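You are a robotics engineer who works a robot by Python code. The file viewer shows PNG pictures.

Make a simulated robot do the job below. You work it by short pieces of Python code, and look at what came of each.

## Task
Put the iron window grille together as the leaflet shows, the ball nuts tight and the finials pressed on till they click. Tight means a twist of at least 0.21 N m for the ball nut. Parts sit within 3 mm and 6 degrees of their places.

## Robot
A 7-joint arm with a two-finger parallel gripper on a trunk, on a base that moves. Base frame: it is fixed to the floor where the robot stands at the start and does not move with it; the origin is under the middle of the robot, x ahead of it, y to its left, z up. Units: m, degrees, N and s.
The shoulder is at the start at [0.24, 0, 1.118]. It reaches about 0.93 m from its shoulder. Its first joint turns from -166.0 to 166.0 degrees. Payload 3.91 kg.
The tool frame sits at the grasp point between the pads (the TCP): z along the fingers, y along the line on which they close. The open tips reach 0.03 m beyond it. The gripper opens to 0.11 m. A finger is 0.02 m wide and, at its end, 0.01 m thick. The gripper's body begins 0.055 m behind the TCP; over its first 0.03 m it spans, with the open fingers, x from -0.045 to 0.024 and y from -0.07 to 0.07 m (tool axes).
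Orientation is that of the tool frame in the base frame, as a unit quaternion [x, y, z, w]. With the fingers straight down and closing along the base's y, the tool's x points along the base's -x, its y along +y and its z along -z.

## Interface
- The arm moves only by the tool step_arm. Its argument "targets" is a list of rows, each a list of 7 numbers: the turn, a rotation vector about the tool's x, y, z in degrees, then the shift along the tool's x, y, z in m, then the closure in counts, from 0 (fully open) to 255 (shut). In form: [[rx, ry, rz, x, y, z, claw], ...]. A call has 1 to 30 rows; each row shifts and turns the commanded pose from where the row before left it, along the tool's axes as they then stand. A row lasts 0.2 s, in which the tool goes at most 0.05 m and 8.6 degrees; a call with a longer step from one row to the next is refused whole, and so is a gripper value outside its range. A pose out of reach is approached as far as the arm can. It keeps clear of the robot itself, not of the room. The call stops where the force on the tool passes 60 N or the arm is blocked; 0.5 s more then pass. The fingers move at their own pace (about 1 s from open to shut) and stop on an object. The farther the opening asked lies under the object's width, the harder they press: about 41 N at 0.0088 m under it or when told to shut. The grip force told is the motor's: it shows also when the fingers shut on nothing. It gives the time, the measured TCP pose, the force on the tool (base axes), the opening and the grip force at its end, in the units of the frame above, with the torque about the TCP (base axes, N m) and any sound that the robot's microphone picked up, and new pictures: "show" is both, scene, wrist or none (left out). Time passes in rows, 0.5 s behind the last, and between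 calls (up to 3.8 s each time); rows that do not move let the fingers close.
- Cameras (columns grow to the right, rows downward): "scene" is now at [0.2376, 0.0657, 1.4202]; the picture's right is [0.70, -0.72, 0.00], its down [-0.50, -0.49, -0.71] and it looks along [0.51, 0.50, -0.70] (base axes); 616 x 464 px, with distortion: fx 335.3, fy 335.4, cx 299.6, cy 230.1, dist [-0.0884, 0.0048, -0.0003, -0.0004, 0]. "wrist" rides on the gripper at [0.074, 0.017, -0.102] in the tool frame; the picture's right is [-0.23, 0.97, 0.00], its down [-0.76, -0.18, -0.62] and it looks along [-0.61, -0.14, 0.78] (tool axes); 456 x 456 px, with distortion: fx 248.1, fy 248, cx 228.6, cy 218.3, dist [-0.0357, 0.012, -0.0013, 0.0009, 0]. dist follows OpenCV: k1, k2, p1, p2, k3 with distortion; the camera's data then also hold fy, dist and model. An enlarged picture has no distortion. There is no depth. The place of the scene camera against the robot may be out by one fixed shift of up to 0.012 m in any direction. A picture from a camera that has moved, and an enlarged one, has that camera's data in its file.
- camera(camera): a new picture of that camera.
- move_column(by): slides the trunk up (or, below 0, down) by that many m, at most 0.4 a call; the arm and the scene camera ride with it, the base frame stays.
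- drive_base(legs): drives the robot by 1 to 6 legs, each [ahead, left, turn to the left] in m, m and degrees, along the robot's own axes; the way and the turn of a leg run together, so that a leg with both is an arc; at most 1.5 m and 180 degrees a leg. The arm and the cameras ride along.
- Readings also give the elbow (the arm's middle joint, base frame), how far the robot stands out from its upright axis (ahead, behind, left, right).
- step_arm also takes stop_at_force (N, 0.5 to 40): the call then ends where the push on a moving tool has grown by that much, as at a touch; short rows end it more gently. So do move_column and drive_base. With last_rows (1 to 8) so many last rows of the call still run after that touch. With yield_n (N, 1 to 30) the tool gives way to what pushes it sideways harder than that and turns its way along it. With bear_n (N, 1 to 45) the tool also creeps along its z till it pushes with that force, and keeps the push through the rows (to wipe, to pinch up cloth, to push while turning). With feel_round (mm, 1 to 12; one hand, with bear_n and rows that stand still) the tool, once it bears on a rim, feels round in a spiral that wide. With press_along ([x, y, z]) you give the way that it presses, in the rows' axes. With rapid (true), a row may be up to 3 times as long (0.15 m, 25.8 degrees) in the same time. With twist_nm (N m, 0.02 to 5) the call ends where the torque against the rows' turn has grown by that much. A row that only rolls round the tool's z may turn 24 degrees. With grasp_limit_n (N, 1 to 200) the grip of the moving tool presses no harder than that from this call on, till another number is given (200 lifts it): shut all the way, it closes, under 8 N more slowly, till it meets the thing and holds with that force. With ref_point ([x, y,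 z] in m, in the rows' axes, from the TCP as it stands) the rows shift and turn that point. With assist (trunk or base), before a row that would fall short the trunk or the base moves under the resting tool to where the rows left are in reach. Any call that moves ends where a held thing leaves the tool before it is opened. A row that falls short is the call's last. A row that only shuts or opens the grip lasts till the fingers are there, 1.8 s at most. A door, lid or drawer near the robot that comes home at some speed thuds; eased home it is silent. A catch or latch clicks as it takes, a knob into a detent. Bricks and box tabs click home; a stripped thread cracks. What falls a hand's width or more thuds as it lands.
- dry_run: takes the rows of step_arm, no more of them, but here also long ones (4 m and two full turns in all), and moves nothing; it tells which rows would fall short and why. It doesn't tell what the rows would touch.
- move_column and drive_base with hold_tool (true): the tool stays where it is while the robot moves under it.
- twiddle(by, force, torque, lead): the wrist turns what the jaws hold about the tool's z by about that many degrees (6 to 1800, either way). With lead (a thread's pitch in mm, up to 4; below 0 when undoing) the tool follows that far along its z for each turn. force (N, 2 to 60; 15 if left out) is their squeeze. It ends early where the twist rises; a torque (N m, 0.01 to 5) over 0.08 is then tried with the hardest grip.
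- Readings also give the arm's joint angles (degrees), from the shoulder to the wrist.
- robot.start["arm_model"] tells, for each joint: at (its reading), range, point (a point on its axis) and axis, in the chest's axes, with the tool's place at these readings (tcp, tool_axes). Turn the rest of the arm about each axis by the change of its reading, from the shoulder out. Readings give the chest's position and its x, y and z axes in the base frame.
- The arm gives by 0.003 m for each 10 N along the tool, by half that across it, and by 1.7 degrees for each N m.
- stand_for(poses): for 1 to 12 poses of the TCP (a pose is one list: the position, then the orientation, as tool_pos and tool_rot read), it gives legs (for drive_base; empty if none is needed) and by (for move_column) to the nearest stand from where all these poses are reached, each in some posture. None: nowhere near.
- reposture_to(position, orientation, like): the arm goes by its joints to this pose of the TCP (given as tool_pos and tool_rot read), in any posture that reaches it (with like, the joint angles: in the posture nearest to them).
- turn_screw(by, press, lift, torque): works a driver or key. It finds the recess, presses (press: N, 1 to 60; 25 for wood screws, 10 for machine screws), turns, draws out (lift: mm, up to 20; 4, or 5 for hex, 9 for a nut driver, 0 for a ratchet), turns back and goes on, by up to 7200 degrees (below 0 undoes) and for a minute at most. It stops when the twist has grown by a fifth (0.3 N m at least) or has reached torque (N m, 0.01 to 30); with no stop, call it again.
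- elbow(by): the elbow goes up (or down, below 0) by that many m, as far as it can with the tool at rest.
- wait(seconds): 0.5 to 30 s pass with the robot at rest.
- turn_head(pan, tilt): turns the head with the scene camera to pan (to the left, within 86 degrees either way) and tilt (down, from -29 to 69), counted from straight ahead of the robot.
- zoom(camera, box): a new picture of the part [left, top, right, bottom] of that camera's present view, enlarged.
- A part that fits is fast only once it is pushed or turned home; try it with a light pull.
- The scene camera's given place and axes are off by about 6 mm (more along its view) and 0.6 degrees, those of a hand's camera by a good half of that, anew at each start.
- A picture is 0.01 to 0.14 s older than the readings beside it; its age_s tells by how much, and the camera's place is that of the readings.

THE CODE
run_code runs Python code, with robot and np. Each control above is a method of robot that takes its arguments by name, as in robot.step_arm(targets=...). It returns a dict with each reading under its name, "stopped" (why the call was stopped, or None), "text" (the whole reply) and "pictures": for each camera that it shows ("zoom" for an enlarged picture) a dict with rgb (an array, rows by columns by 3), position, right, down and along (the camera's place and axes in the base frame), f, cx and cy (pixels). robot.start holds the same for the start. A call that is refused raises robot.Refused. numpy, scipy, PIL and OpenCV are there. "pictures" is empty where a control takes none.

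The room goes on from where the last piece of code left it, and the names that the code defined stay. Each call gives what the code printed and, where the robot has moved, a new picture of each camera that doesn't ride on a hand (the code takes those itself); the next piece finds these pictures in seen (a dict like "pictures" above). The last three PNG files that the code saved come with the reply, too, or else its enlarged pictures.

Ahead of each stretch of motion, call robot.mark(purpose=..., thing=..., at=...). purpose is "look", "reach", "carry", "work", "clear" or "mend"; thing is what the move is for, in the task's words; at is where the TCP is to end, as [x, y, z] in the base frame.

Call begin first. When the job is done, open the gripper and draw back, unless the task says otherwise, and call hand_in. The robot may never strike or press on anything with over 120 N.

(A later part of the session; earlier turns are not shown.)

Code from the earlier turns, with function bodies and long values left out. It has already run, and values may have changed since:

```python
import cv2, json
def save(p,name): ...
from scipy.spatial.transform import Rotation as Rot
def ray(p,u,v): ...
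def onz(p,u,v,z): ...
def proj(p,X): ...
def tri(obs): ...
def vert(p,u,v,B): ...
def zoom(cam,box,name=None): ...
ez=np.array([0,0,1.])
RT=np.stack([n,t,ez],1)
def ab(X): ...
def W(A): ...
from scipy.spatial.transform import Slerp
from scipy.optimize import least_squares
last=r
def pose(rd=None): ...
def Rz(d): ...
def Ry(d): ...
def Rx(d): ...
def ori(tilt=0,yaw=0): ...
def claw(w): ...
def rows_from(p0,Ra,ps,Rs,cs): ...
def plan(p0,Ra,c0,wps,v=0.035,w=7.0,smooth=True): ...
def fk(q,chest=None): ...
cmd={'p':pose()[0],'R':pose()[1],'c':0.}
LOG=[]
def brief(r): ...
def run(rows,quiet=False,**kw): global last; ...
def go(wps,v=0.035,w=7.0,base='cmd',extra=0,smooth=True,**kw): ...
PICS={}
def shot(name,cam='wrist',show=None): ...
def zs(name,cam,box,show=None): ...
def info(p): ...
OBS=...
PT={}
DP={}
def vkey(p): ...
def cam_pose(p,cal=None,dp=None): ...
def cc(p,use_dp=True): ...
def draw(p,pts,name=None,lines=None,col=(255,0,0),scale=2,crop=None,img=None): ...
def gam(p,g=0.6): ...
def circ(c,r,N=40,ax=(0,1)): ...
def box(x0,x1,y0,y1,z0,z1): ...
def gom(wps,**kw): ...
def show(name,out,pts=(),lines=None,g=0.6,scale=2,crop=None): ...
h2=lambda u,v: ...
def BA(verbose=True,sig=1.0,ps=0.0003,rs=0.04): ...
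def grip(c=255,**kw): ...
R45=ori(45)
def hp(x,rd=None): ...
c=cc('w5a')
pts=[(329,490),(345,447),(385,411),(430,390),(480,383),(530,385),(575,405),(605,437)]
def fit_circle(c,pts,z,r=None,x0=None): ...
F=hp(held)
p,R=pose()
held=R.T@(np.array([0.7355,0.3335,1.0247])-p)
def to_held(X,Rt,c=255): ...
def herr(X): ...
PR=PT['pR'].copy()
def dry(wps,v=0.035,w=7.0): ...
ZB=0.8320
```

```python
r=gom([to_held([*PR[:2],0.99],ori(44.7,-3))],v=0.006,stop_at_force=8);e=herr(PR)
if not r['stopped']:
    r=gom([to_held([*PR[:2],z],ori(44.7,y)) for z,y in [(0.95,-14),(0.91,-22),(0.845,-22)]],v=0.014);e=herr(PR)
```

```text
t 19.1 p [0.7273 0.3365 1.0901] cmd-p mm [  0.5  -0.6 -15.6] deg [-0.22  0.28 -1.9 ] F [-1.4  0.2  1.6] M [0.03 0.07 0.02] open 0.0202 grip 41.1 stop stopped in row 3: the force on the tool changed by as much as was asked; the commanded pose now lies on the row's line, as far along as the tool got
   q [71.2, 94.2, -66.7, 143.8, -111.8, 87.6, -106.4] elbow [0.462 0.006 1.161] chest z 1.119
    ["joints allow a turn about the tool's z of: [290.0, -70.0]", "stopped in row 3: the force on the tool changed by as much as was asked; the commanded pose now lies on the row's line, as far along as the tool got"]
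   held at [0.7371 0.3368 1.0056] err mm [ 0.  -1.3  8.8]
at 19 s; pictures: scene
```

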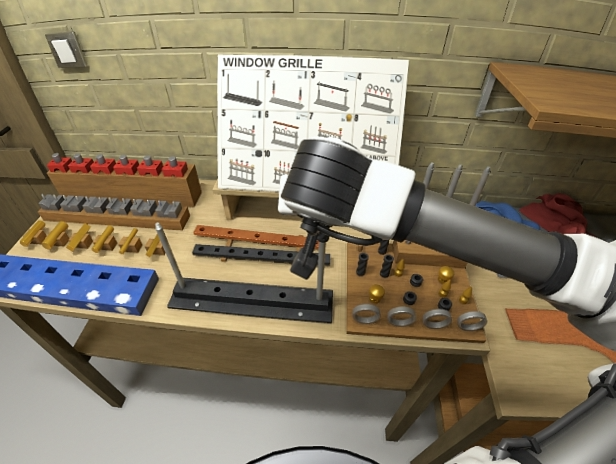

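```python
zs('w6a','wrist',[160,10,260,110]);show('w6a','z1.png',[PT['pR'],hp(held)],[circ(hp(held),.0102),circ([*PR[:2],1.0],.006),circ([*PR[:2],.985],.006)])
u=proj(cc(shot('s6','scene')),PT['pR']);zs('s6a','scene',[u[0]-52,u[1]-39,u[0]+52,u[1]+39]);show('s6a','z2.png',[PT['pR'],hp(held)],[circ(hp(held),.0102),circ([*PR[:2],.985],.006)],scale=2,crop=(200,130,420,350))
```

```text
at 19 s; pictures: z1.png, z2.png
```

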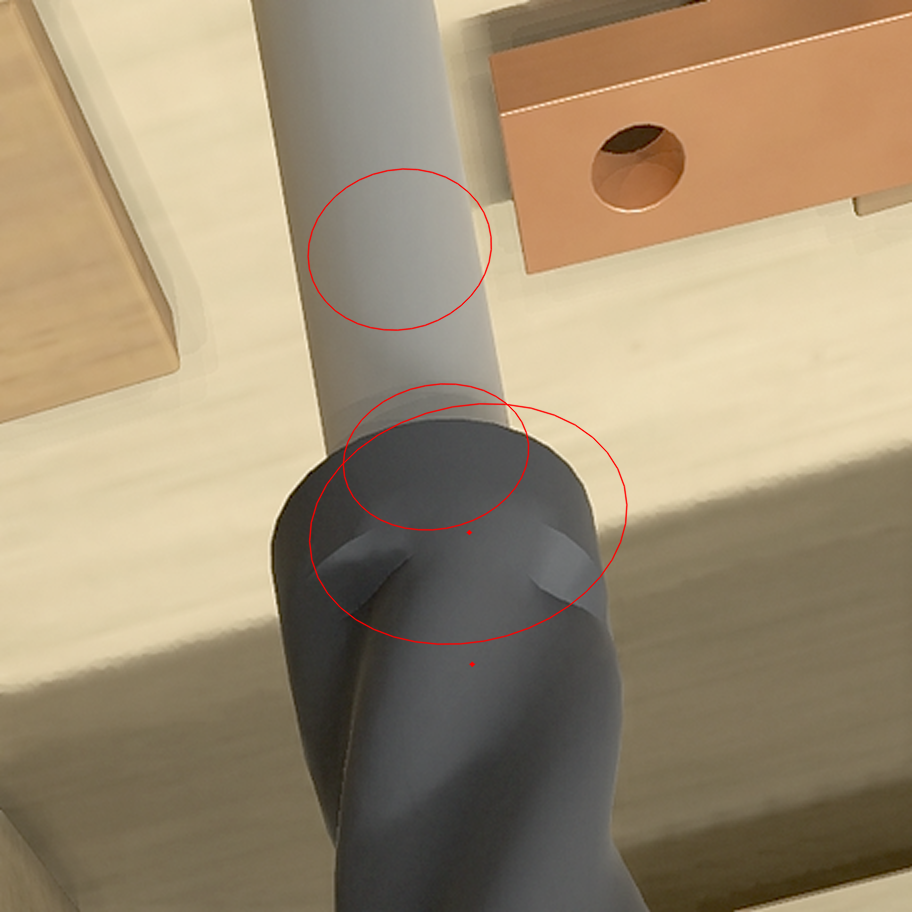

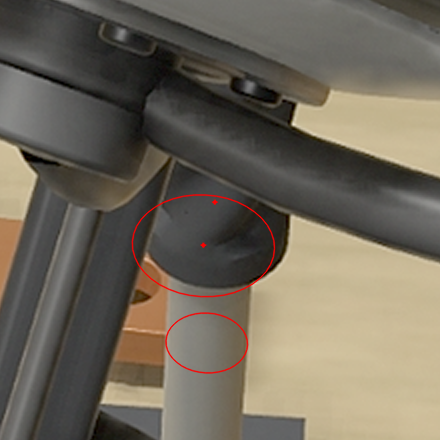

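```python
c=cc('w6a');print(proj(c,PT['c5'])*2+.5, '(638,168)')
def cam_in_tool(name):
    q=PICS[name];p,R=pose(q['rd']);C=RT.T@np.array([q['right'],q['down'],q['along']]).T
    return R.T@(ab(q['position'])-p),R.T@C
for nm in ['w1','w2','w3','w4','w5','w6a']:
    o,C=cam_in_tool(nm);print(nm,(o*1000).round(2),Rot.from_matrix(C).as_rotvec(degrees=True).round(2),PICS[nm]['age_s'])
zs('w6b','wrist',[160,10,260,110]);print(info(PICS['w6a']),info(PICS['w6b']))
show('w6b','z1.png',[PT['pR'],hp(held),PT['c5']],[circ(hp(held),.0102),circ([*PR[:2],1.0],.006),circ([*PR[:2],.985],.006)])
```

```text
[643.10727236 168.13263126] (638,168)
w1 [  73.95   17.19 -102.2 ] [-27.36 -34.47  98.82] 0.033
w2 [  73.45   17.87 -101.86] [-27.46 -34.5   98.82] 0.026
w3 [  73.67   17.42 -102.11] [-27.21 -34.66  98.82] 0.051
w4 [  72.56   17.48 -102.08] [-27.25 -34.54  98.93] 0.028
w5 [  74.56   18.26 -101.8 ] [-27.56 -34.63  98.8 ] 0.036
w6a [  74.05   15.15 -101.73] [-27.5  -34.59  98.86] 0.048
{'position': [0.4644, 0.5231, 1.1098], 'right': [-0.1285, 0.9776, 0.1667], 'down': [0.1459, -0.1476, 0.9782], 'along': [0.9809, 0.1502, -0.1236], 'f': 1094.6, 'cx': 312.4, 'cy': 936.1, 'age_s': 0.048, 'cam': 'wrist'} {'position': [0.4644, 0.5231, 1.1098], 'right': [-0.1285, 0.9776, 0.1667], 'down': [0.1459, -0.1476, 0.9782], 'along': [0.9809, 0.1502, -0.1236], 'f': 1094.6, 'cx': 312.4, 'cy': 936.1, 'age_s': 0.048, 'cam': 'wrist'}
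at 19 s; pictures: z1.png
```

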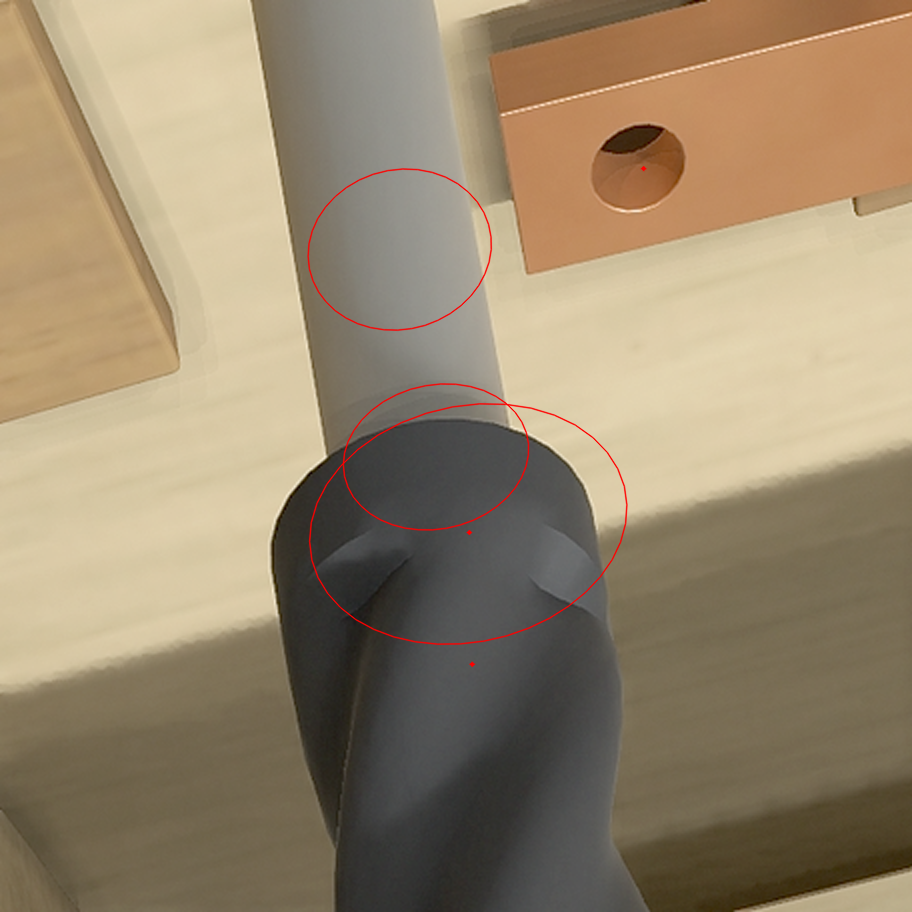

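```python
for k in range(2):
    last=robot.wait(seconds=0.5);brief(last);print(last['chest position'],last['tool_rot'])
    zs('w6c','wrist',[160,10,260,110]);print(info(PICS['w6c'])['position'],(cam_in_tool('w6c')[0]*1000).round(2))
show('w6c','z1.png',[PT['pR'],hp(held),PT['c5']],[circ(hp(held),.0102),circ([*PR[:2],1.0],.006),circ([*PR[:2],.985],.006)])
print([ (l['t'],l['chest position']) for l in LOG])
```

```text
t 19.6 p [0.7272 0.3366 1.0901] cmd-p mm [ 0.1 -0.   0. ] deg [0. 0. 0.] F [-0.9  0.1 -1.1] M [0.05 0.04 0.02] open 0.0202 grip 41.2 stop None
   q [71.2, 94.2, -66.7, 143.8, -111.8, 87.6, -106.4] elbow [0.462 0.006 1.161] chest z 1.119
    ['mean force: [-0.76, -0.28, 0.37]']
[0.1013, 0.3837, 1.119] [-0.135, 0.914, 0.058, 0.378]
[0.4644, 0.5232, 1.1098] [  73.96   15.22 -101.64]
t 20.1 p [0.7272 0.3366 1.0901] cmd-p mm [ 0.1 -0.   0. ] deg [0. 0. 0.] F [-0.3  0.2  0.1] M [0.06 0.03 0.01] open 0.0202 grip 40.8 stop None
   q [71.2, 94.2, -66.7, 143.8, -111.8, 87.6, -106.4] elbow [0.462 0.006 1.161] chest z 1.119
    ['mean force: [-0.69, 0.12, 0.18]']
[0.1013, 0.3837, 1.119] [-0.135, 0.914, 0.058, 0.378]
[0.4643, 0.5231, 1.1098] [  74.05   15.15 -101.73]
[(8.4, [0.1018, 0.3848, 1.1182]), (10.4, [0.1028, 0.384, 1.1164]), (12.6, [0.1013, 0.3837, 1.119]), (13.4, [0.1013, 0.3837, 1.119]), (14.3, [0.1014, 0.3837, 1.1189]), (16.9, [0.1014, 0.3837, 1.119]), (17.9, [0.1015, 0.3837, 1.119]), (19.1, [0.1014, 0.3837, 1.119])]
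at 20 s; pictures: scene, z1.png
```

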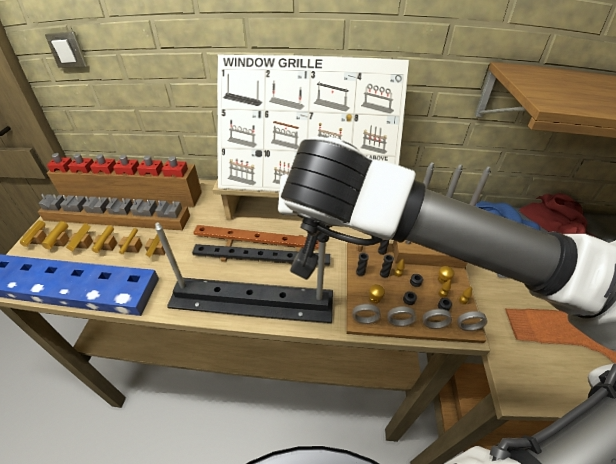

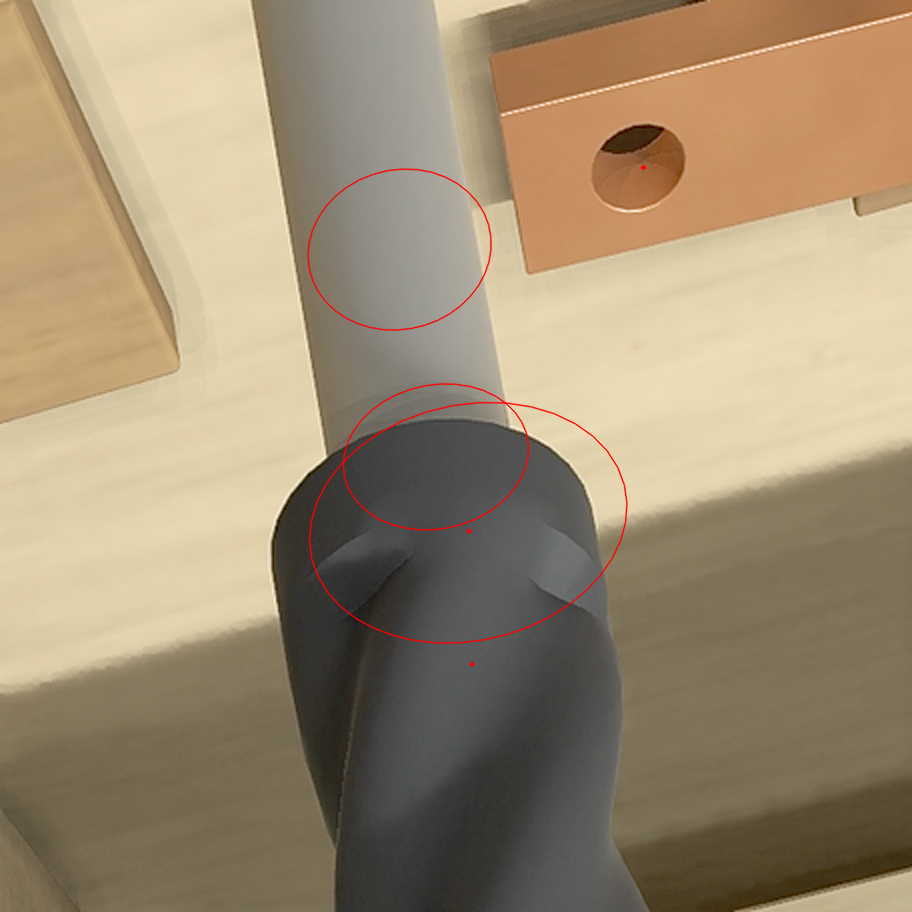

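```python
OBS['w6c']=dict(c5=h2(638,168))
BA(['pR'],ps=0.0005,rs=0.05)
PR=PT['pR'].copy()
show('w5a','z1.png',[PR],[circ(PR+[0,0,dz],r_) for dz,r_ in [(0,.003),(-.010,.0052),(-.011,.006)]],scale=4,crop=(160,60,310,210))
c=cc('w6c')
pts=[(272,548),(281,510),(305,475),(345,445),(400,424),(450,419),(500,425),(545,444),(575,472)]
for z in (1.003,1.004,1.005,1.006): print(z,fit_circle(c,pts,z,x0=PR))
print(PR,hp(held))
for u in [(252,0),(328,455),(434,0),(510,428)]:
    o,d=ray(c,*h2(*u));nn=np.cross(d,ez);nn/=np.linalg.norm(nn);print(((PR-o)@nn*1000).round(2))
```

```text
rms px 0.55 worst [(('w2d', 'fin1'), [-3.7, -0.4]), (('wz', 'col1'), [0.5, 2.9]), (('wz', 'col2'), [0.2, 2.3]), (('z2', 'short1'), [-0.3, 2.3]), (('w3a', 1, 1), [1.9, -0.1])]
wrist [-0.1 -0.5  6.6] [0.01 0.   0.09] sd [0.3 0.8 1.1] [0.11 0.08 0.09] fin [ 9.5  1.4 29.3]
scene [-0.6  1.   4.8] [0.67 0.09 0.76] [-1.7 -2.1 -3. ] max dp 0.00047
pR [0.7368 0.3354 1.0147] [1.3 0.4 1.1]
1.003 (array([0.74076116, 0.33414597, 0.01062828]), np.float64(6.512110686040032e-05))
1.004 (array([0.73951873, 0.33432688, 0.01052756]), np.float64(6.45039625655399e-05))
1.005 (array([0.7382763 , 0.33450778, 0.01042684]), np.float64(6.388665742709798e-05))
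1.006 (array([0.73703387, 0.33468868, 0.01032612]), np.float64(6.326968349806318e-05))
[0.73679526 0.33538461 1.01469423] [0.73699506 0.33680962 1.00560376]
-6.19
-6.25
5.66
5.57
at 20 s; pictures: z1.png
```

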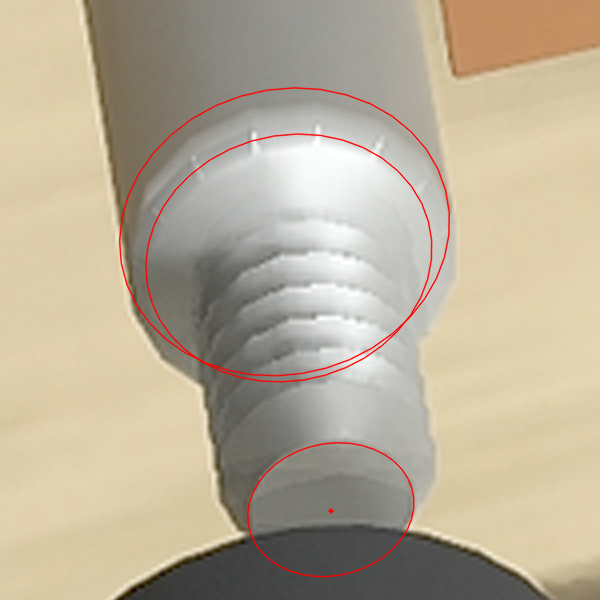

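```python
print(fit_circle(cc('w3b'),[(668,295),(864,283),(766,209),(766,369),(700,232),(835,232),(697,346),(838,342)],PT['short1'][2]))
print(fit_circle(cc('w3b'),[(705,297),(828,291),(768,244),(766,343)],PT['short1'][2]))
def rel(ds,Rs=None,c=None,**kw):
    p,R=cmd['p'].copy(),cmd['R']
    return go([(p+np.array(d),R,cmd['c'] if c is None else c) for d in ds],**kw)
r=rel([[-0.0016,0.0005,0.0003],[-0.0016,0.0005,-0.005],[-0.0016,0.0005,-0.016]],v=0.004,stop_at_force=8);e=herr(PR)
```

```text
(array([0.82333936, 0.24479764, 0.01027629]), np.float64(0.00010709930450288237))
(array([0.82325438, 0.24474092, 0.00644724]), np.float64(5.568914582574497e-05))
t 21.6 p [0.7259 0.3364 1.0726] cmd-p mm [-0.2  0.7  1.5] deg [ 0.06 -0.01  0.15] F [ 0.2 -0.3 -2. ] M [-0.02  0.02  0.03] open 0.0202 grip 41.8 stop None
   q [71.6, 93.3, -69.6, 145.2, -114.8, 86.8, -105.4] elbow [0.461 0.005 1.155] chest z 1.119
    ["joints allow a turn about the tool's z of: [290.0, -70.0]"]
   held at [0.7357 0.3365 0.9881] err mm [ 1.1 -1.1 26.6]
at 22 s; pictures: scene
```

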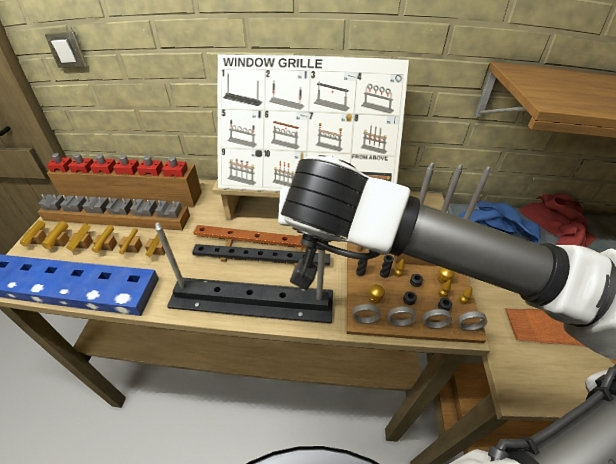

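```python
def about(ax,dz,yaw,c=255):
    return (ax+Rz(yaw)@(cmd['p']-ax)+[0,0,dz],Rz(yaw)@cmd['R'],c)
ax=cmd['p']+cmd['R']@(held+R45.T@[0.0012,-0.0008,0])
r=go([about(ax,-0.03,-12),about(ax,-0.07,-21),about(ax,-0.147,-22)],v=0.016,w=5);e=herr(PR)
if not r['stopped']:
    r=rel([[0,0,-0.016]],v=0.004,stop_at_force=6);e=herr(PR)
```

```text
t 24.0 p [0.7274 0.3394 0.925 ] cmd-p mm [-0.7  1.7  2.1] deg [-0.11 -0.09  0.11] F [-0.4  0.  -1.3] M [-0.    0.02 -0.02] open 0.0202 grip 40.5 stop None
   q [58.1, 93.6, -102.1, 143.8, -139.8, 95.9, -69.1] elbow [0.535 0.044 1.138] chest z 1.1213
    ["joints allow a turn about the tool's z of: [270.0, -120.0]"]
   held at [0.7364 0.3361 0.8405] err mm [  0.4  -0.8 174.2]
t 25.6 p [0.7265 0.3407 0.9151] cmd-p mm [ 0.2  0.4 -4. ] deg [-0.03  0.11  0.11] F [0.2 0.7 1.3] M [ 0.01 -0.01  0.01] open 0.0202 grip 40.9 stop stopped in row 5: the force on the tool changed by as much as was asked; the commanded pose now lies on the row's line, as far along as the tool got
   q [58.0, 92.0, -104.2, 143.5, -142.5, 96.1, -68.9] elbow [0.537 0.046 1.131] chest z 1.1265
    ["joints allow a turn about the tool's z of: [270.0, -120.0]", "stopped in row 5: the force on the tool changed by as much as was asked; the commanded pose now lies on the row's line, as far along as the tool got"]
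   held at [0.7359 0.3373 0.8306] err mm [  0.9  -1.9 184.1]
at 26 s; pictures: scene
```

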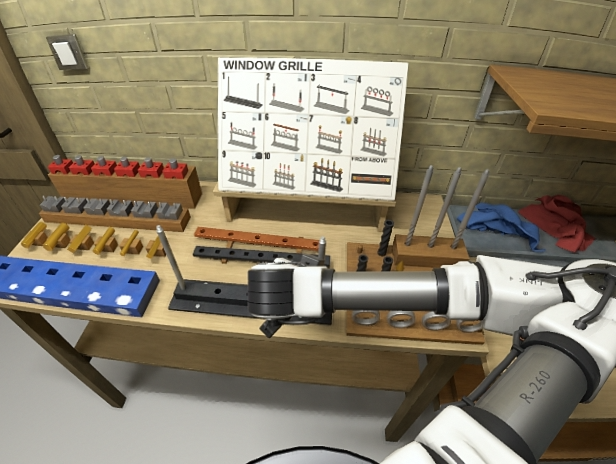

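```python
zs('w7a','wrist',[110,30,340,260]);show('w7a','z1.png',[],[circ([*PR[:2],z],.0103) for z in (0.832,0.9335)])
zs('w7b','wrist',[160,10,260,110]);show('w7b','z2.png',[],[circ([*PR[:2],z],.0103) for z in (0.832,0.9335)])
shot('w7',show='w.png');
```

```text
at 26 s; pictures: z1.png, z2.png, w.png
```

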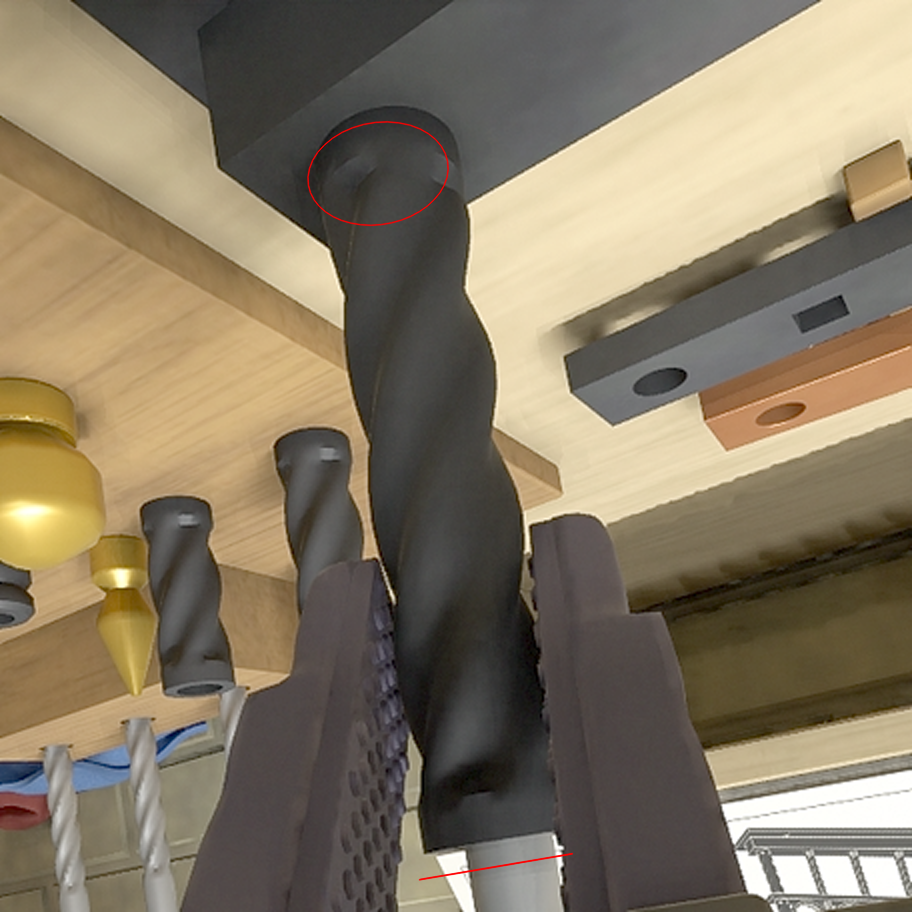

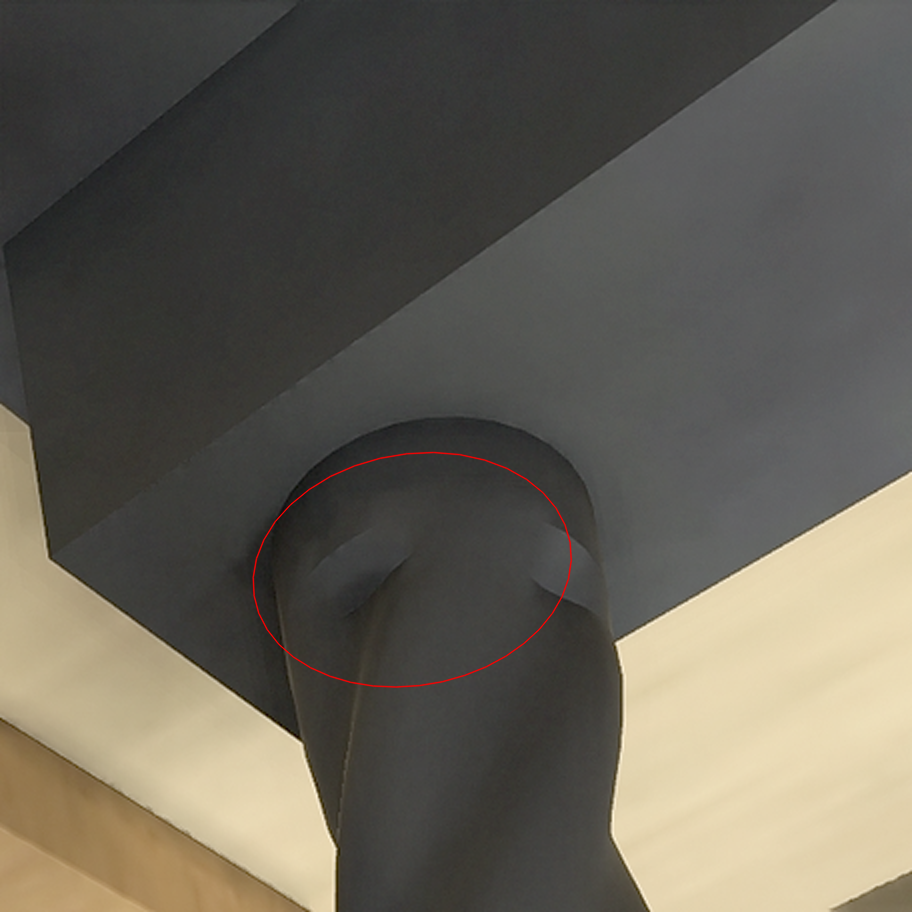

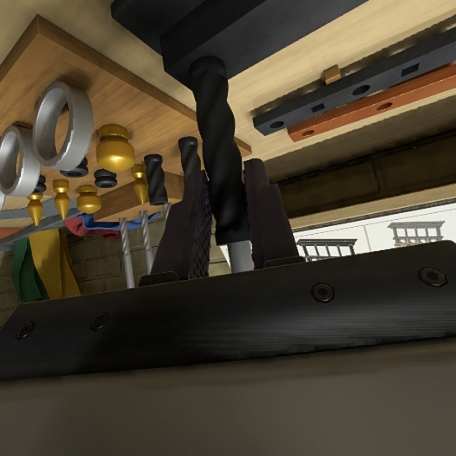

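```python
OBS['w7a']=dict(r5=h2(659.5,381),sq4=h2(821,314),c5=h2(780.5,414),fin1=h2(136,695),short2=h2(198,688))
BA(['pR','pL','long2','h3'],ps=0.0006,rs=0.05);print(DP[vkey(PICS['w7a'])])
# nominal camera in tool
nms=['w1','w2','w3','w4','w5','w6c','w7']
OC=np.mean([cam_in_tool(k)[0] for k in nms],0);CC=Rot.from_matrix([cam_in_tool(k)[1] for k in nms]).mean().as_matrix();print(OC,[cam_in_tool(k)[0].round(4) for k in ['w7']])
def tool_from(name,refined=True):
    q=PICS[name];C=RT.T@np.array([q['right'],q['down'],q['along']]).T;o=ab(q['position'])
    d=DP.get(vkey(q)) if refined else None
    if d is not None: o=o+C@d[:3];C=C@Rot.from_rotvec(d[3:]).as_matrix()
    R=C@CC.T;return o-R@OC,R
def sync(alpha=0.6):
    shot('_');p1,R1=tool_from('_',False);p2,R2=pose();pm=(p1+p2)/2
    Rm=Rot.from_matrix([R1,R2]).mean().as_matrix()
    cmd['p']=cmd['p']+alpha*(pm-cmd['p']);cmd['R']=Rot.from_rotvec(alpha*Rot.from_matrix(Rm@cmd['R'].T).as_rotvec()).as_matrix()@cmd['R']
def go(wps,v=0.035,w=7.0,extra=0,smooth=True,**kw):
    p0,Ra=cmd['p'].copy(),cmd['R']
    ps,Q,cs=plan(p0,Ra,cmd['c'],wps,v,w,smooth)
    rows=rows_from(p0,Ra,ps,Q,cs)+[[0,0,0,0,0,0,float(cs[-1])]]*extra
    r=run(rows,**kw)
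    cmd.update(p=ps[-1],R=Q[-1],c=float(cs[-1]))
    if r['stopped']:
        pm=pose()[0];PP=np.vstack([p0,ps]);s=np.linspace(0,len(ps),400);D=np.stack([np.interp(s,np.arange(len(PP)),PP[:,k]) for k in range(3)],1)
        j=np.argmin(np.linalg.norm(D-pm,axis=1));cmd['p']=D[j];cmd['R']=Slerp(np.arange(len(PP)),Rot.from_matrix(np.concatenate([[Ra],Q])))(s[j]).as_matrix()
    brief(r);return r
sync(1.0)
robot.mark(purpose='clear',thing='long sleeve',at=W(cmd['p']+[0,0,0.145]).tolist())
r=grip(claw(0.036))
R2=ori(45,-15);GP=np.array([*PT['long2'][:2],0.890])
robot.mark(purpose='reach',thing='second long sleeve',at=W(GP-0.012*R2[:,2]).tolist())
c_=claw(0.036)
r=go([(cmd['p']+[0,0,0.135],cmd['R'],c_),([0.762,0.285,1.07],ori(45,-19),c_),([0.805,0.222,1.035],ori(45,-16),c_),(GP-0.062*R2[:,2],R2,c_)])
shot('w8',show='w.png');zs('w8a','wrist',[130,110,290,230]);show('w8a','z1.png',[PT['long2']],[circ(PT['long2'],.0103)])
zs('w8b','wrist',[0,0,330,160]);show('w8b','z2.png',[PT[k] for k in ('short1','short2','fin1','col2')])
```

```text
rms px 0.54 worst [(('w2d', 'fin1'), [-3.7, -0.4]), (('wz', 'col1'), [0.6, 2.9]), (('wz', 'col2'), [0.2, 2.3]), (('z2', 'short1'), [-0.4, 2.3]), (('w3a', -1, 1), [2.0, 0.0])]
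wrist [-0.4 -1.1  8. ] [-0.11  0.09  0.11] sd [0.3 0.8 1. ] [0.11 0.08 0.1 ] fin [ 9.4  1.1 29.3]
scene [-0.6  2.6  3.5] [0.79 0.05 0.73] [ 0.5 -2.5 -4.2] max dp 0.00085
pR [0.7384 0.3353 1.0138] [1.2 0.5 1.1]
pL [0.7444 0.6273 1.0146] [1.6 0.7 1.5]
long2 [0.8942 0.1891 0.9123] [1.4 0.7 0.9]
h3 [0.7394 0.4118 0.8313] [1.3 0.6 1.3]
[-0.00068221  0.00084795  0.00020208 -0.00047896 -0.00037195 -0.00020809]
[ 0.0735836   0.01738311 -0.10183055] [array([ 0.0728,  0.0183, -0.101 ])]
t 26.4 p [0.7265 0.3407 0.9151] cmd-p mm [ 0.7  0.2 -0.1] deg [-0.01 -0.16  0.06] F [ 0.5 -0.5 -0.6] M [-0.02  0.03 -0.03] open 0.0361 grip 0.1 stop None
   q [58.0, 92.0, -104.2, 143.5, -142.5, 96.1, -68.9] elbow [0.537 0.046 1.131] chest z 1.1266
    ['mean force: [-0.06, 0.17, 0.03]', "joints allow a turn about the tool's z of: [270.0, -120.0]"]
t 29.5 p [0.8503 0.1964 0.9345] cmd-p mm [ 1.5  4.  -0.7] deg [-0.07 -0.06  0.13] F [-0.9  0.5  0.2] M [-0.01 -0.01 -0.01] open 0.0361 grip 0.1 stop None
   q [75.2, 88.1, -95.7, 122.2, -137.0, 68.0, -107.7] elbow [ 0.442 -0.004  1.102] chest z 1.1214
    ["joints allow a turn about the tool's z of: [320.0, -90.0]"]
at 29 s; pictures: scene, w.png, z1.png, z2.png
```

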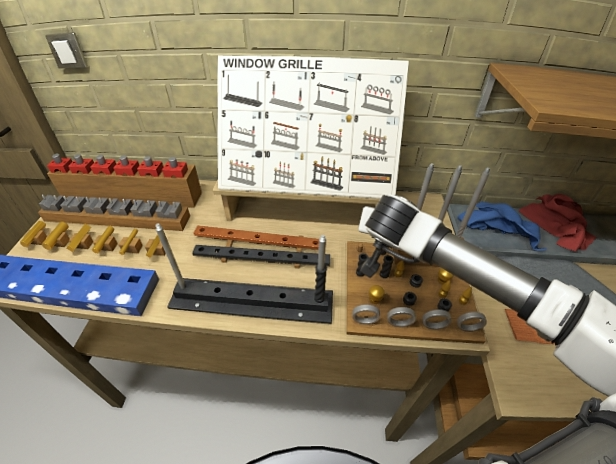

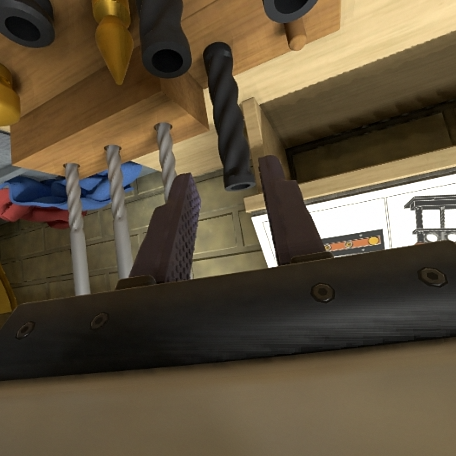

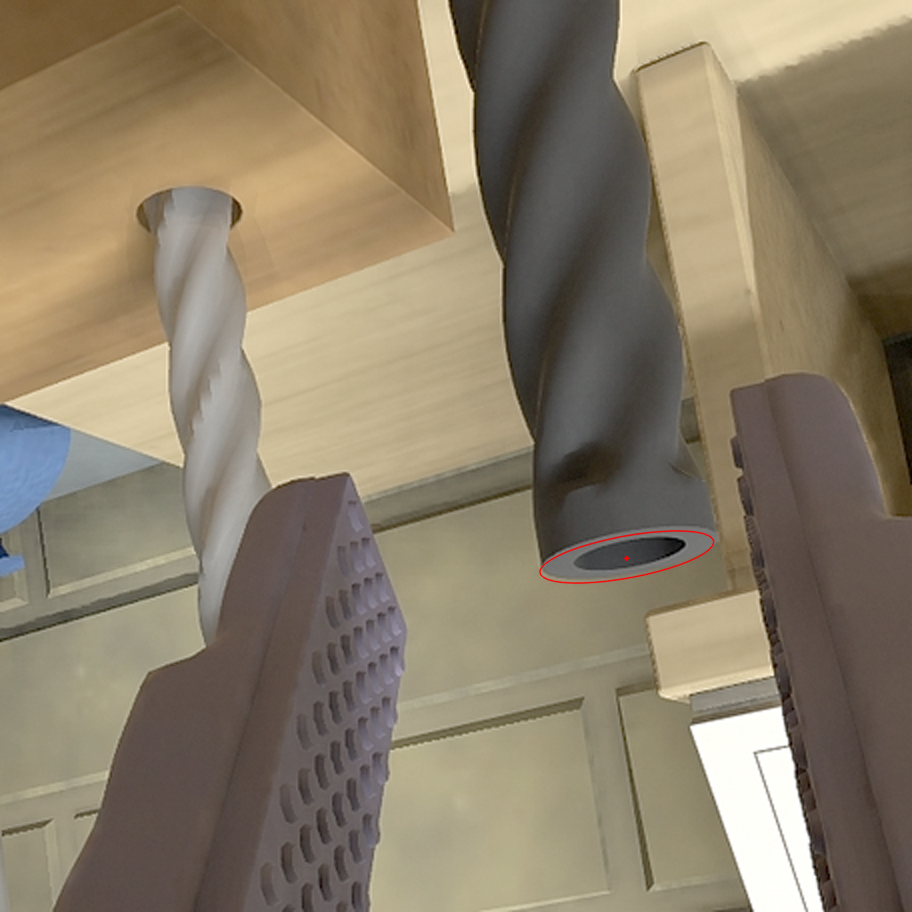

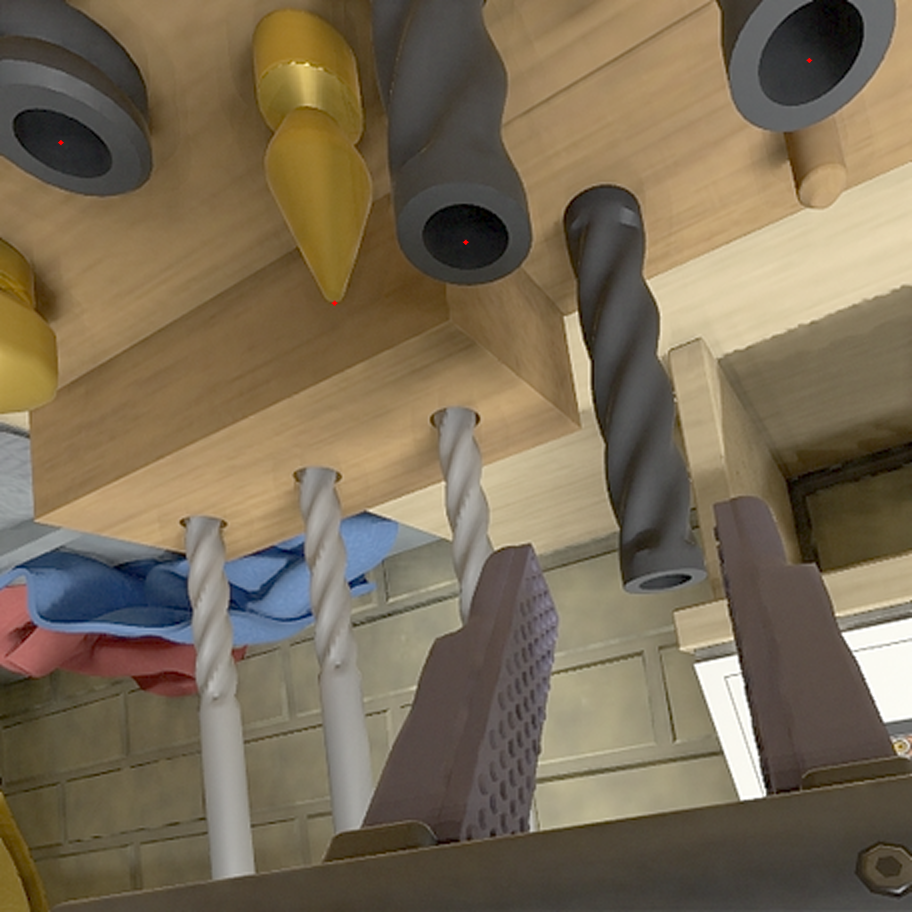

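```python
OBS['w8a']=dict(long2=h2(629,554));OBS['w8b']=dict(short2=h2(466,239),short1=h2(810,53),fin1=h2(333,299),col2=h2(63,144))
BA(['pL','long2'],ps=0.0006,rs=0.05)
def fix(name):
    p,R=tool_from(name);print('   fix mm',((p-cmd['p'])*1000).round(1),'vs reading',((p-pose()[0])*1000).round(1),Rot.from_matrix(R@cmd['R'].T).as_rotvec(degrees=True).round(2));cmd['p'],cmd['R']=p,R
fix('w8a')
GP=np.array([*PT['long2'][:2],0.889])
r=go([(GP-0.012*R2[:,2],R2,c_)],v=0.025)
r=grip(255);sync(0.5)
pg,Rg=cmd['p'].copy(),cmd['R']
held=Rg.T@(np.array([*PT['long2'][:2],0.8113])-pg);held[1]=0;print(held)
PL=PT['pL'].copy();R3=ori(45,0)
tg=PL+[0,0,0.009]-R3@held
robot.mark(purpose='carry',thing='second long sleeve',at=W(tg-[0,0,0.19]).tolist())
r=go([(pg+[0,0,0.055],Rg,255),([0.858,0.25,1.04],ori(45,-12),255),([0.80,0.37,1.125],ori(45,-6),255),(tg+[0.012,-0.05,0.016],R3,255),(tg,R3,255)],v=0.04,extra=1)
sync(1.0)
def hc(x): return cmd['p']+cmd['R']@np.array(x)
shot('w9',show='w.png')
zs('w9a','wrist',[150,10,260,120]);show('w9a','z1.png',[PL,hc(held)],[circ(hc(held),.0103),circ(PL-[0,0,.0107],.006)])
zs('w9b','wrist',[0,0,250,250]);show('w9b','z2.png',[PT[k] for k in ('c1','c2','c3','c4','c5','r1','r2','sq1')])
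```

```text
rms px 0.55 worst [(('w2d', 'fin1'), [-3.8, -0.5]), (('wz', 'col1'), [0.6, 2.9]), (('wz', 'col2'), [0.3, 2.8]), (('z2', 'short1'), [-0.5, 2.4]), (('w3a', -1, 1), [2.0, 0.0])]
wrist [-0.3 -1.   8.1] [-0.08  0.07  0.11] sd [0.3 0.8 1. ] [0.1  0.07 0.09] fin [ 9.4  1.  29.2]
scene [-0.6  2.5  3.5] [0.77 0.05 0.72] [ 0.6 -2.5 -4.1] max dp 0.00078
pL [0.7444 0.6273 1.0145] [1.6 0.7 1.5]
long2 [0.8941 0.1892 0.9123] [1.2 0.6 0.9]
   fix mm [-1.2 -3.7 -0.2] vs reading [ 0.3  0.3 -0.9] [ 0.02  0.12 -0.01]
t 30.6 p [0.8877 0.1933 0.8996] cmd-p mm [-1.8 -1.9 -2.1] deg [ 0.   -0.19  0.17] F [-0.2 -0.7  0.8] M [ 0.03 -0.02 -0.01] open 0.0361 grip 0.1 stop None
   q [70.7, 85.5, -98.8, 114.1, -140.0, 64.3, -108.5] elbow [0.47  0.009 1.087] chest z 1.1214
    ["joints allow a turn about the tool's z of: [320.0, -100.0]"]
t 31.3 p [0.8877 0.1929 0.8993] cmd-p mm [-1.8 -1.6 -1.8] deg [0.   0.18 0.13] F [ 1.1 -1.   0. ] M [-0.1  -0.02 -0.04] open 0.0188 grip 40.7 stop None
   q [70.8, 85.3, -98.9, 114.3, -140.6, 64.2, -108.2] elbow [0.469 0.004 1.086] chest z 1.1214
    ['mean force: [-0.17, 0.0, 0.14]', "joints allow a turn about the tool's z of: [320.0, -100.0]"]
[0.0557214  0.         0.06693431]
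t 35.5 p [0.737  0.6283 1.1103] cmd-p mm [-0.6 -1.  -0. ] deg [-0.04 -0.01  0.06] F [-0.2  0.3 -1.3] M [-0.01  0.07  0.06] open 0.0191 grip 40.7 stop None
   q [16.7, 111.7, -80.6, 118.8, -110.5, 97.7, -78.5] elbow [0.647 0.273 1.258] chest z 1.1192
    ["joints allow a turn about the tool's z of: [260.0, -90.0]"]
at 36 s; pictures: scene, w.png, z1.png, z2.png
```

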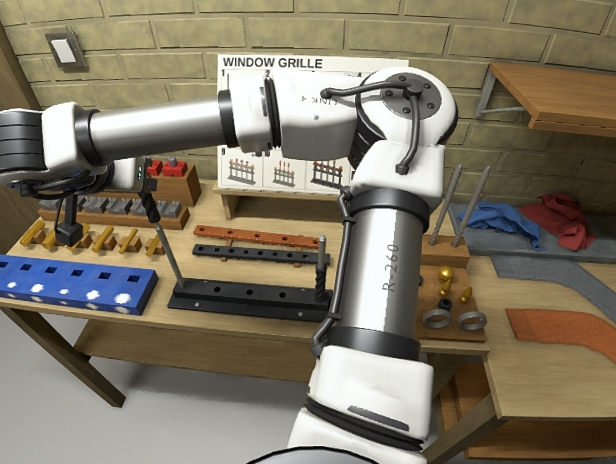

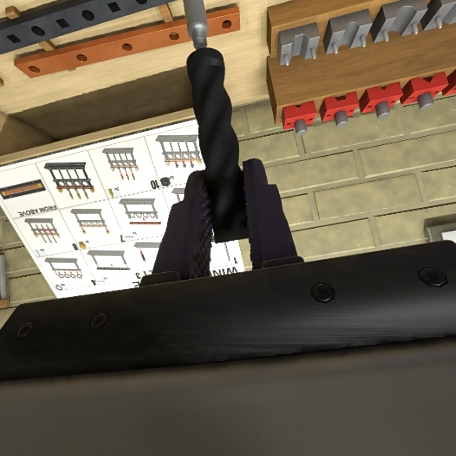

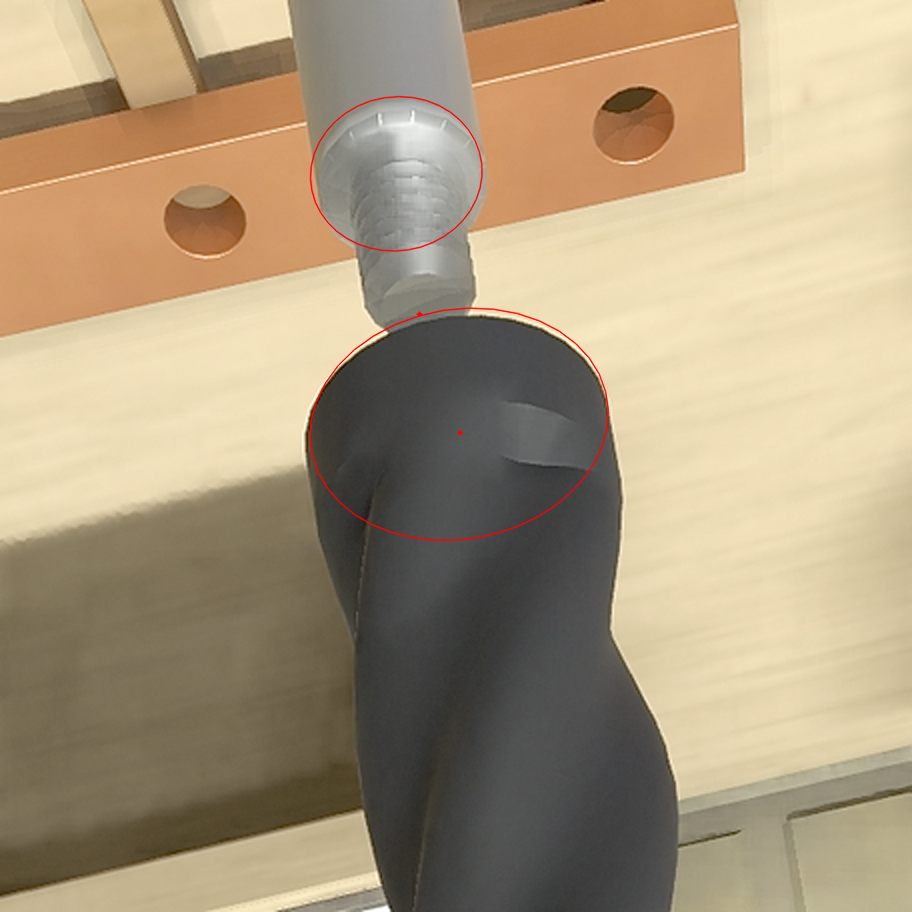

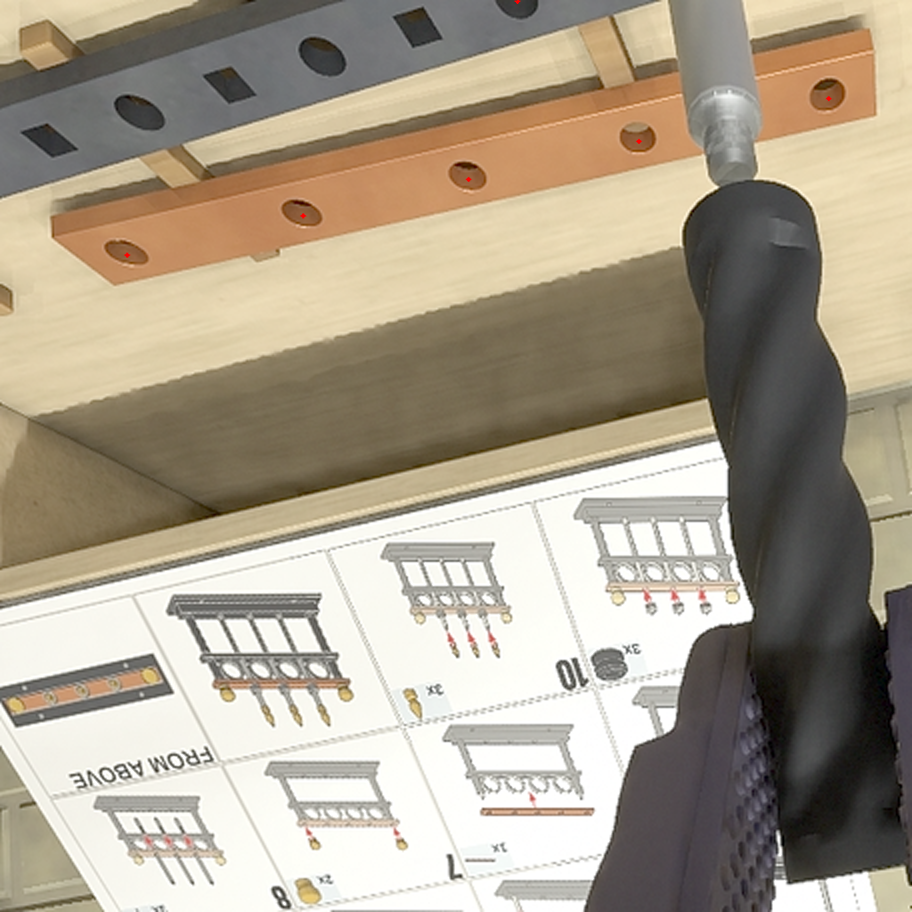

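```python
OBS['w9a']=dict(pL=h2(424,311),c1=h2(634,125),c2=h2(205,222))
OBS['w9b']=dict(c3=h2(467,175.5),c4=h2(302,213),c5=h2(126,252),sq2=h2(418,27),r3=h2(322,57),sq3=h2(229,85),r4=h2(140,112),sq4=h2(49,139))
BA(['pL','pR'],ps=0.0006,rs=0.05);fix('w9a');PL=PT['pL'].copy()
def edge_pts(name,curve,rng=8,sign=None,step=1):
    """sub-pixel edge points near a projected 3D curve"""
    c=cc(name);U=proj(c,np.array(curve));g=cv2.GaussianBlur(c['rgb'].astype(np.float32),(0,0),0.8);out=[]
    Tn=np.gradient(U,axis=0);Nn=np.stack([Tn[:,1],-Tn[:,0]],1);Nn/=np.linalg.norm(Nn,axis=1)[:,None]
    s=np.arange(-rng,rng+.01,.25)
    for u,nn in zip(U,Nn):
        xy=(u+s[:,None]*nn).astype(np.float32)
        if xy.min()<1 or xy[:,0].max()>g.shape[1]-2 or xy[:,1].max()>g.shape[0]-2: continue
        v=cv2.remap(g,xy[:,0][None],xy[:,1][None],cv2.INTER_LINEAR)[0]
        d=np.linalg.norm(v[4:]-v[:-4],axis=1);j=np.argmax(d);lo=max(j-3,0);wgt=d[lo:j+4]
        out.append(u+(s[2:-2][lo:j+4]@wgt/wgt.sum())*nn)
    return np.array(out)
def arc(c,r,a0,a1,N=25):
    a=np.radians(np.linspace(a0,a1,N));return np.array(c)+r*np.stack([np.cos(a),np.sin(a),0*a],1)
def fitc(name,E,z=None,r=None,x0=None):
    c=cc(name);rays=[ray(c,*u) for u in E];O=np.array([a for a,b in rays]);D=np.array([b for a,b in rays])
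    def f(x):
        zz=x[2] if z is None else z;rr=r if r else x[2]
        X=O+D*((zz-O[:,2])/D[:,2])[:,None];return (np.linalg.norm(X[:,:2]-x[:2],axis=1)-rr)*1000
    xx=np.r_[x0[:2],x0[2] if z is None else .01][:2 if (z is not None and r) else 3]
    s=least_squares(f,xx,loss='soft_l1',f_scale=0.05,x_scale=0.001);return s.x.round(5),np.median(np.abs(s.fun)).round(3)
F=hc(held);print(F,PL)
E=edge_pts('w9a',arc(F,.0103,95,265))
print(fitc('w9a',E,r=.0103,x0=F),fitc('w9a',E,z=F[2],x0=F))
E5=edge_pts('w5a',arc([.7375,.3335,1.0235],.0103,95,265));print('first sleeve',fitc('w5a',E5,r=.0103,x0=[.737,.3335,1.024]))
u=proj(cc(shot('s9','scene')),PL);zs('s9a','scene',[u[0]-52,u[1]-45,u[0]+52,u[1]+33]);show('s9a','z2.png',[PL,F],[circ(F,.0103),circ(PL-[0,0,.0107],.006)],scale=3,crop=(180,110,420,370))
```

```text
rms px 0.54 worst [(('w2d', 'fin1'), [-3.8, -0.5]), (('wz', 'col1'), [0.6, 2.9]), (('wz', 'col2'), [0.3, 2.8]), (('z2', 'short1'), [-0.4, 2.4]), (('w3a', -1, 1), [2.0, -0.0])]
wrist [-0.4 -1.1  8.1] [-0.1  0.1  0.1] sd [0.3 0.8 0.9] [0.1  0.07 0.08] fin [ 9.4  1.1 29.4]
scene [-0.3  2.4  3.6] [0.75 0.02 0.71] [ 0.8 -2.5 -4.1] max dp 0.00074
pL [0.745  0.6275 1.0142] [1.3 0.5 1.1]
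pR [0.7385 0.3354 1.0136] [1.1 0.4 1. ]
   fix mm [0.2 0.4 0.1] vs reading [0.2 0.9 0.1] [-0.08 -0.06 -0.05]
[0.74526141 0.62895458 1.02371995] [0.7449637  0.62753704 1.01420027]
(array([0.7427 , 0.62874, 1.02642]), np.float64(0.013)) (array([0.74593, 0.6283 , 0.01057]), np.float64(0.013))
first sleeve (array([0.73539, 0.33363, 1.02533]), np.float64(0.028))
at 36 s; pictures: z2.png
```

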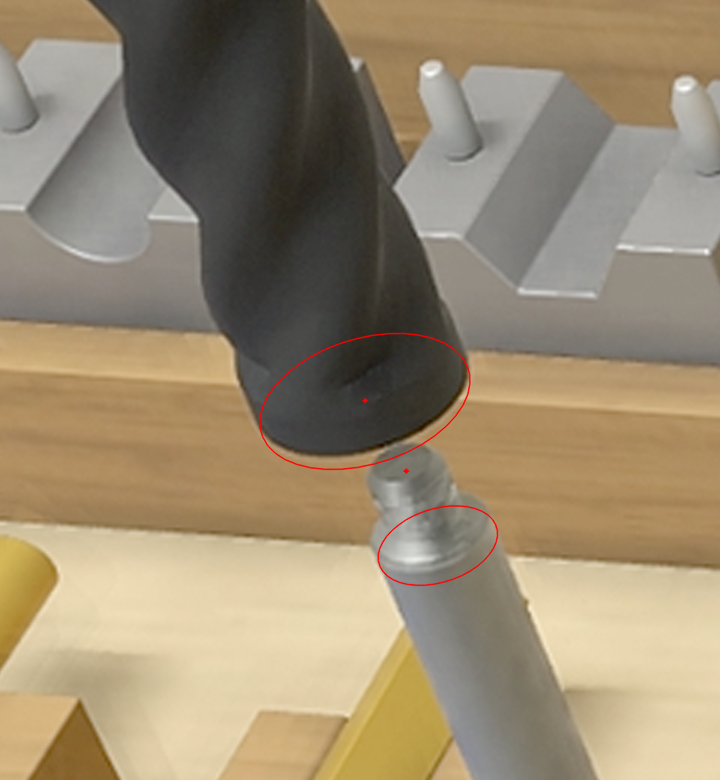

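```python
def shifted(name,X,uv):
    c=cc(name);d=np.array(uv)-proj(c,X);c['cx']+=d[0];c['cy']+=d[1];return c
def fit_multi(views,x0,r=None,z=None):
    RS=[]
    for c,E in views:
        rays=[ray(c,*u) for u in E];RS.append((np.array([a for a,b in rays]),np.array([b for a,b in rays])))
    def f(x):
        out=[]
        for O,D in RS:
            X=O+D*((x[2]-O[:,2])/D[:,2])[:,None];out.append((np.linalg.norm(X[:,:2]-x[:2],axis=1)-x[3])*1000)
        return np.concatenate(out+[[(x[3]-r)*5000 if r else 0,(x[2]-z)*5000 if z else 0]])
    s=least_squares(f,np.r_[x0,r or .01],loss='soft_l1',f_scale=0.1,x_scale=0.001);return s.x.round(5),np.median(np.abs(s.fun)).round(3)
cs=cc('s9a');cs['cx']+=-5/3;cs['cy']+=-10/3
Es=edge_pts('s9a',arc(F+[0,0,.0015],.0103,130,300),rng=5)
print(fit_multi([(cc('w9a'),E),(cs,Es)],F))
print('top edge',[onz(cc('w9b'),*h2(*u),1.125) for u in [(792,880)]])
c=cc('w9b');o,d=ray(c,*h2(850,872));print('top z',o+d*(F[0]-.0103-o[0])/d[0])
c=cc('w7a');o,d=ray(c,*h2(490,841));print('top z first',o+d*(.7385-.0095-o[0])/d[0],PT['h3'])
```

```text
(array([0.74505, 0.62841, 1.02441, 0.01049]), np.float64(0.038))
top edge [array([0.70932223, 0.62675933, 1.125     ])]
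top z [0.73496141 0.62906738 1.12434119]
top z first [0.729      0.33899039 0.93043405] [0.73926652 0.41183282 0.83114623]
at 36 s; pictures: none, as the robot has not moved
```

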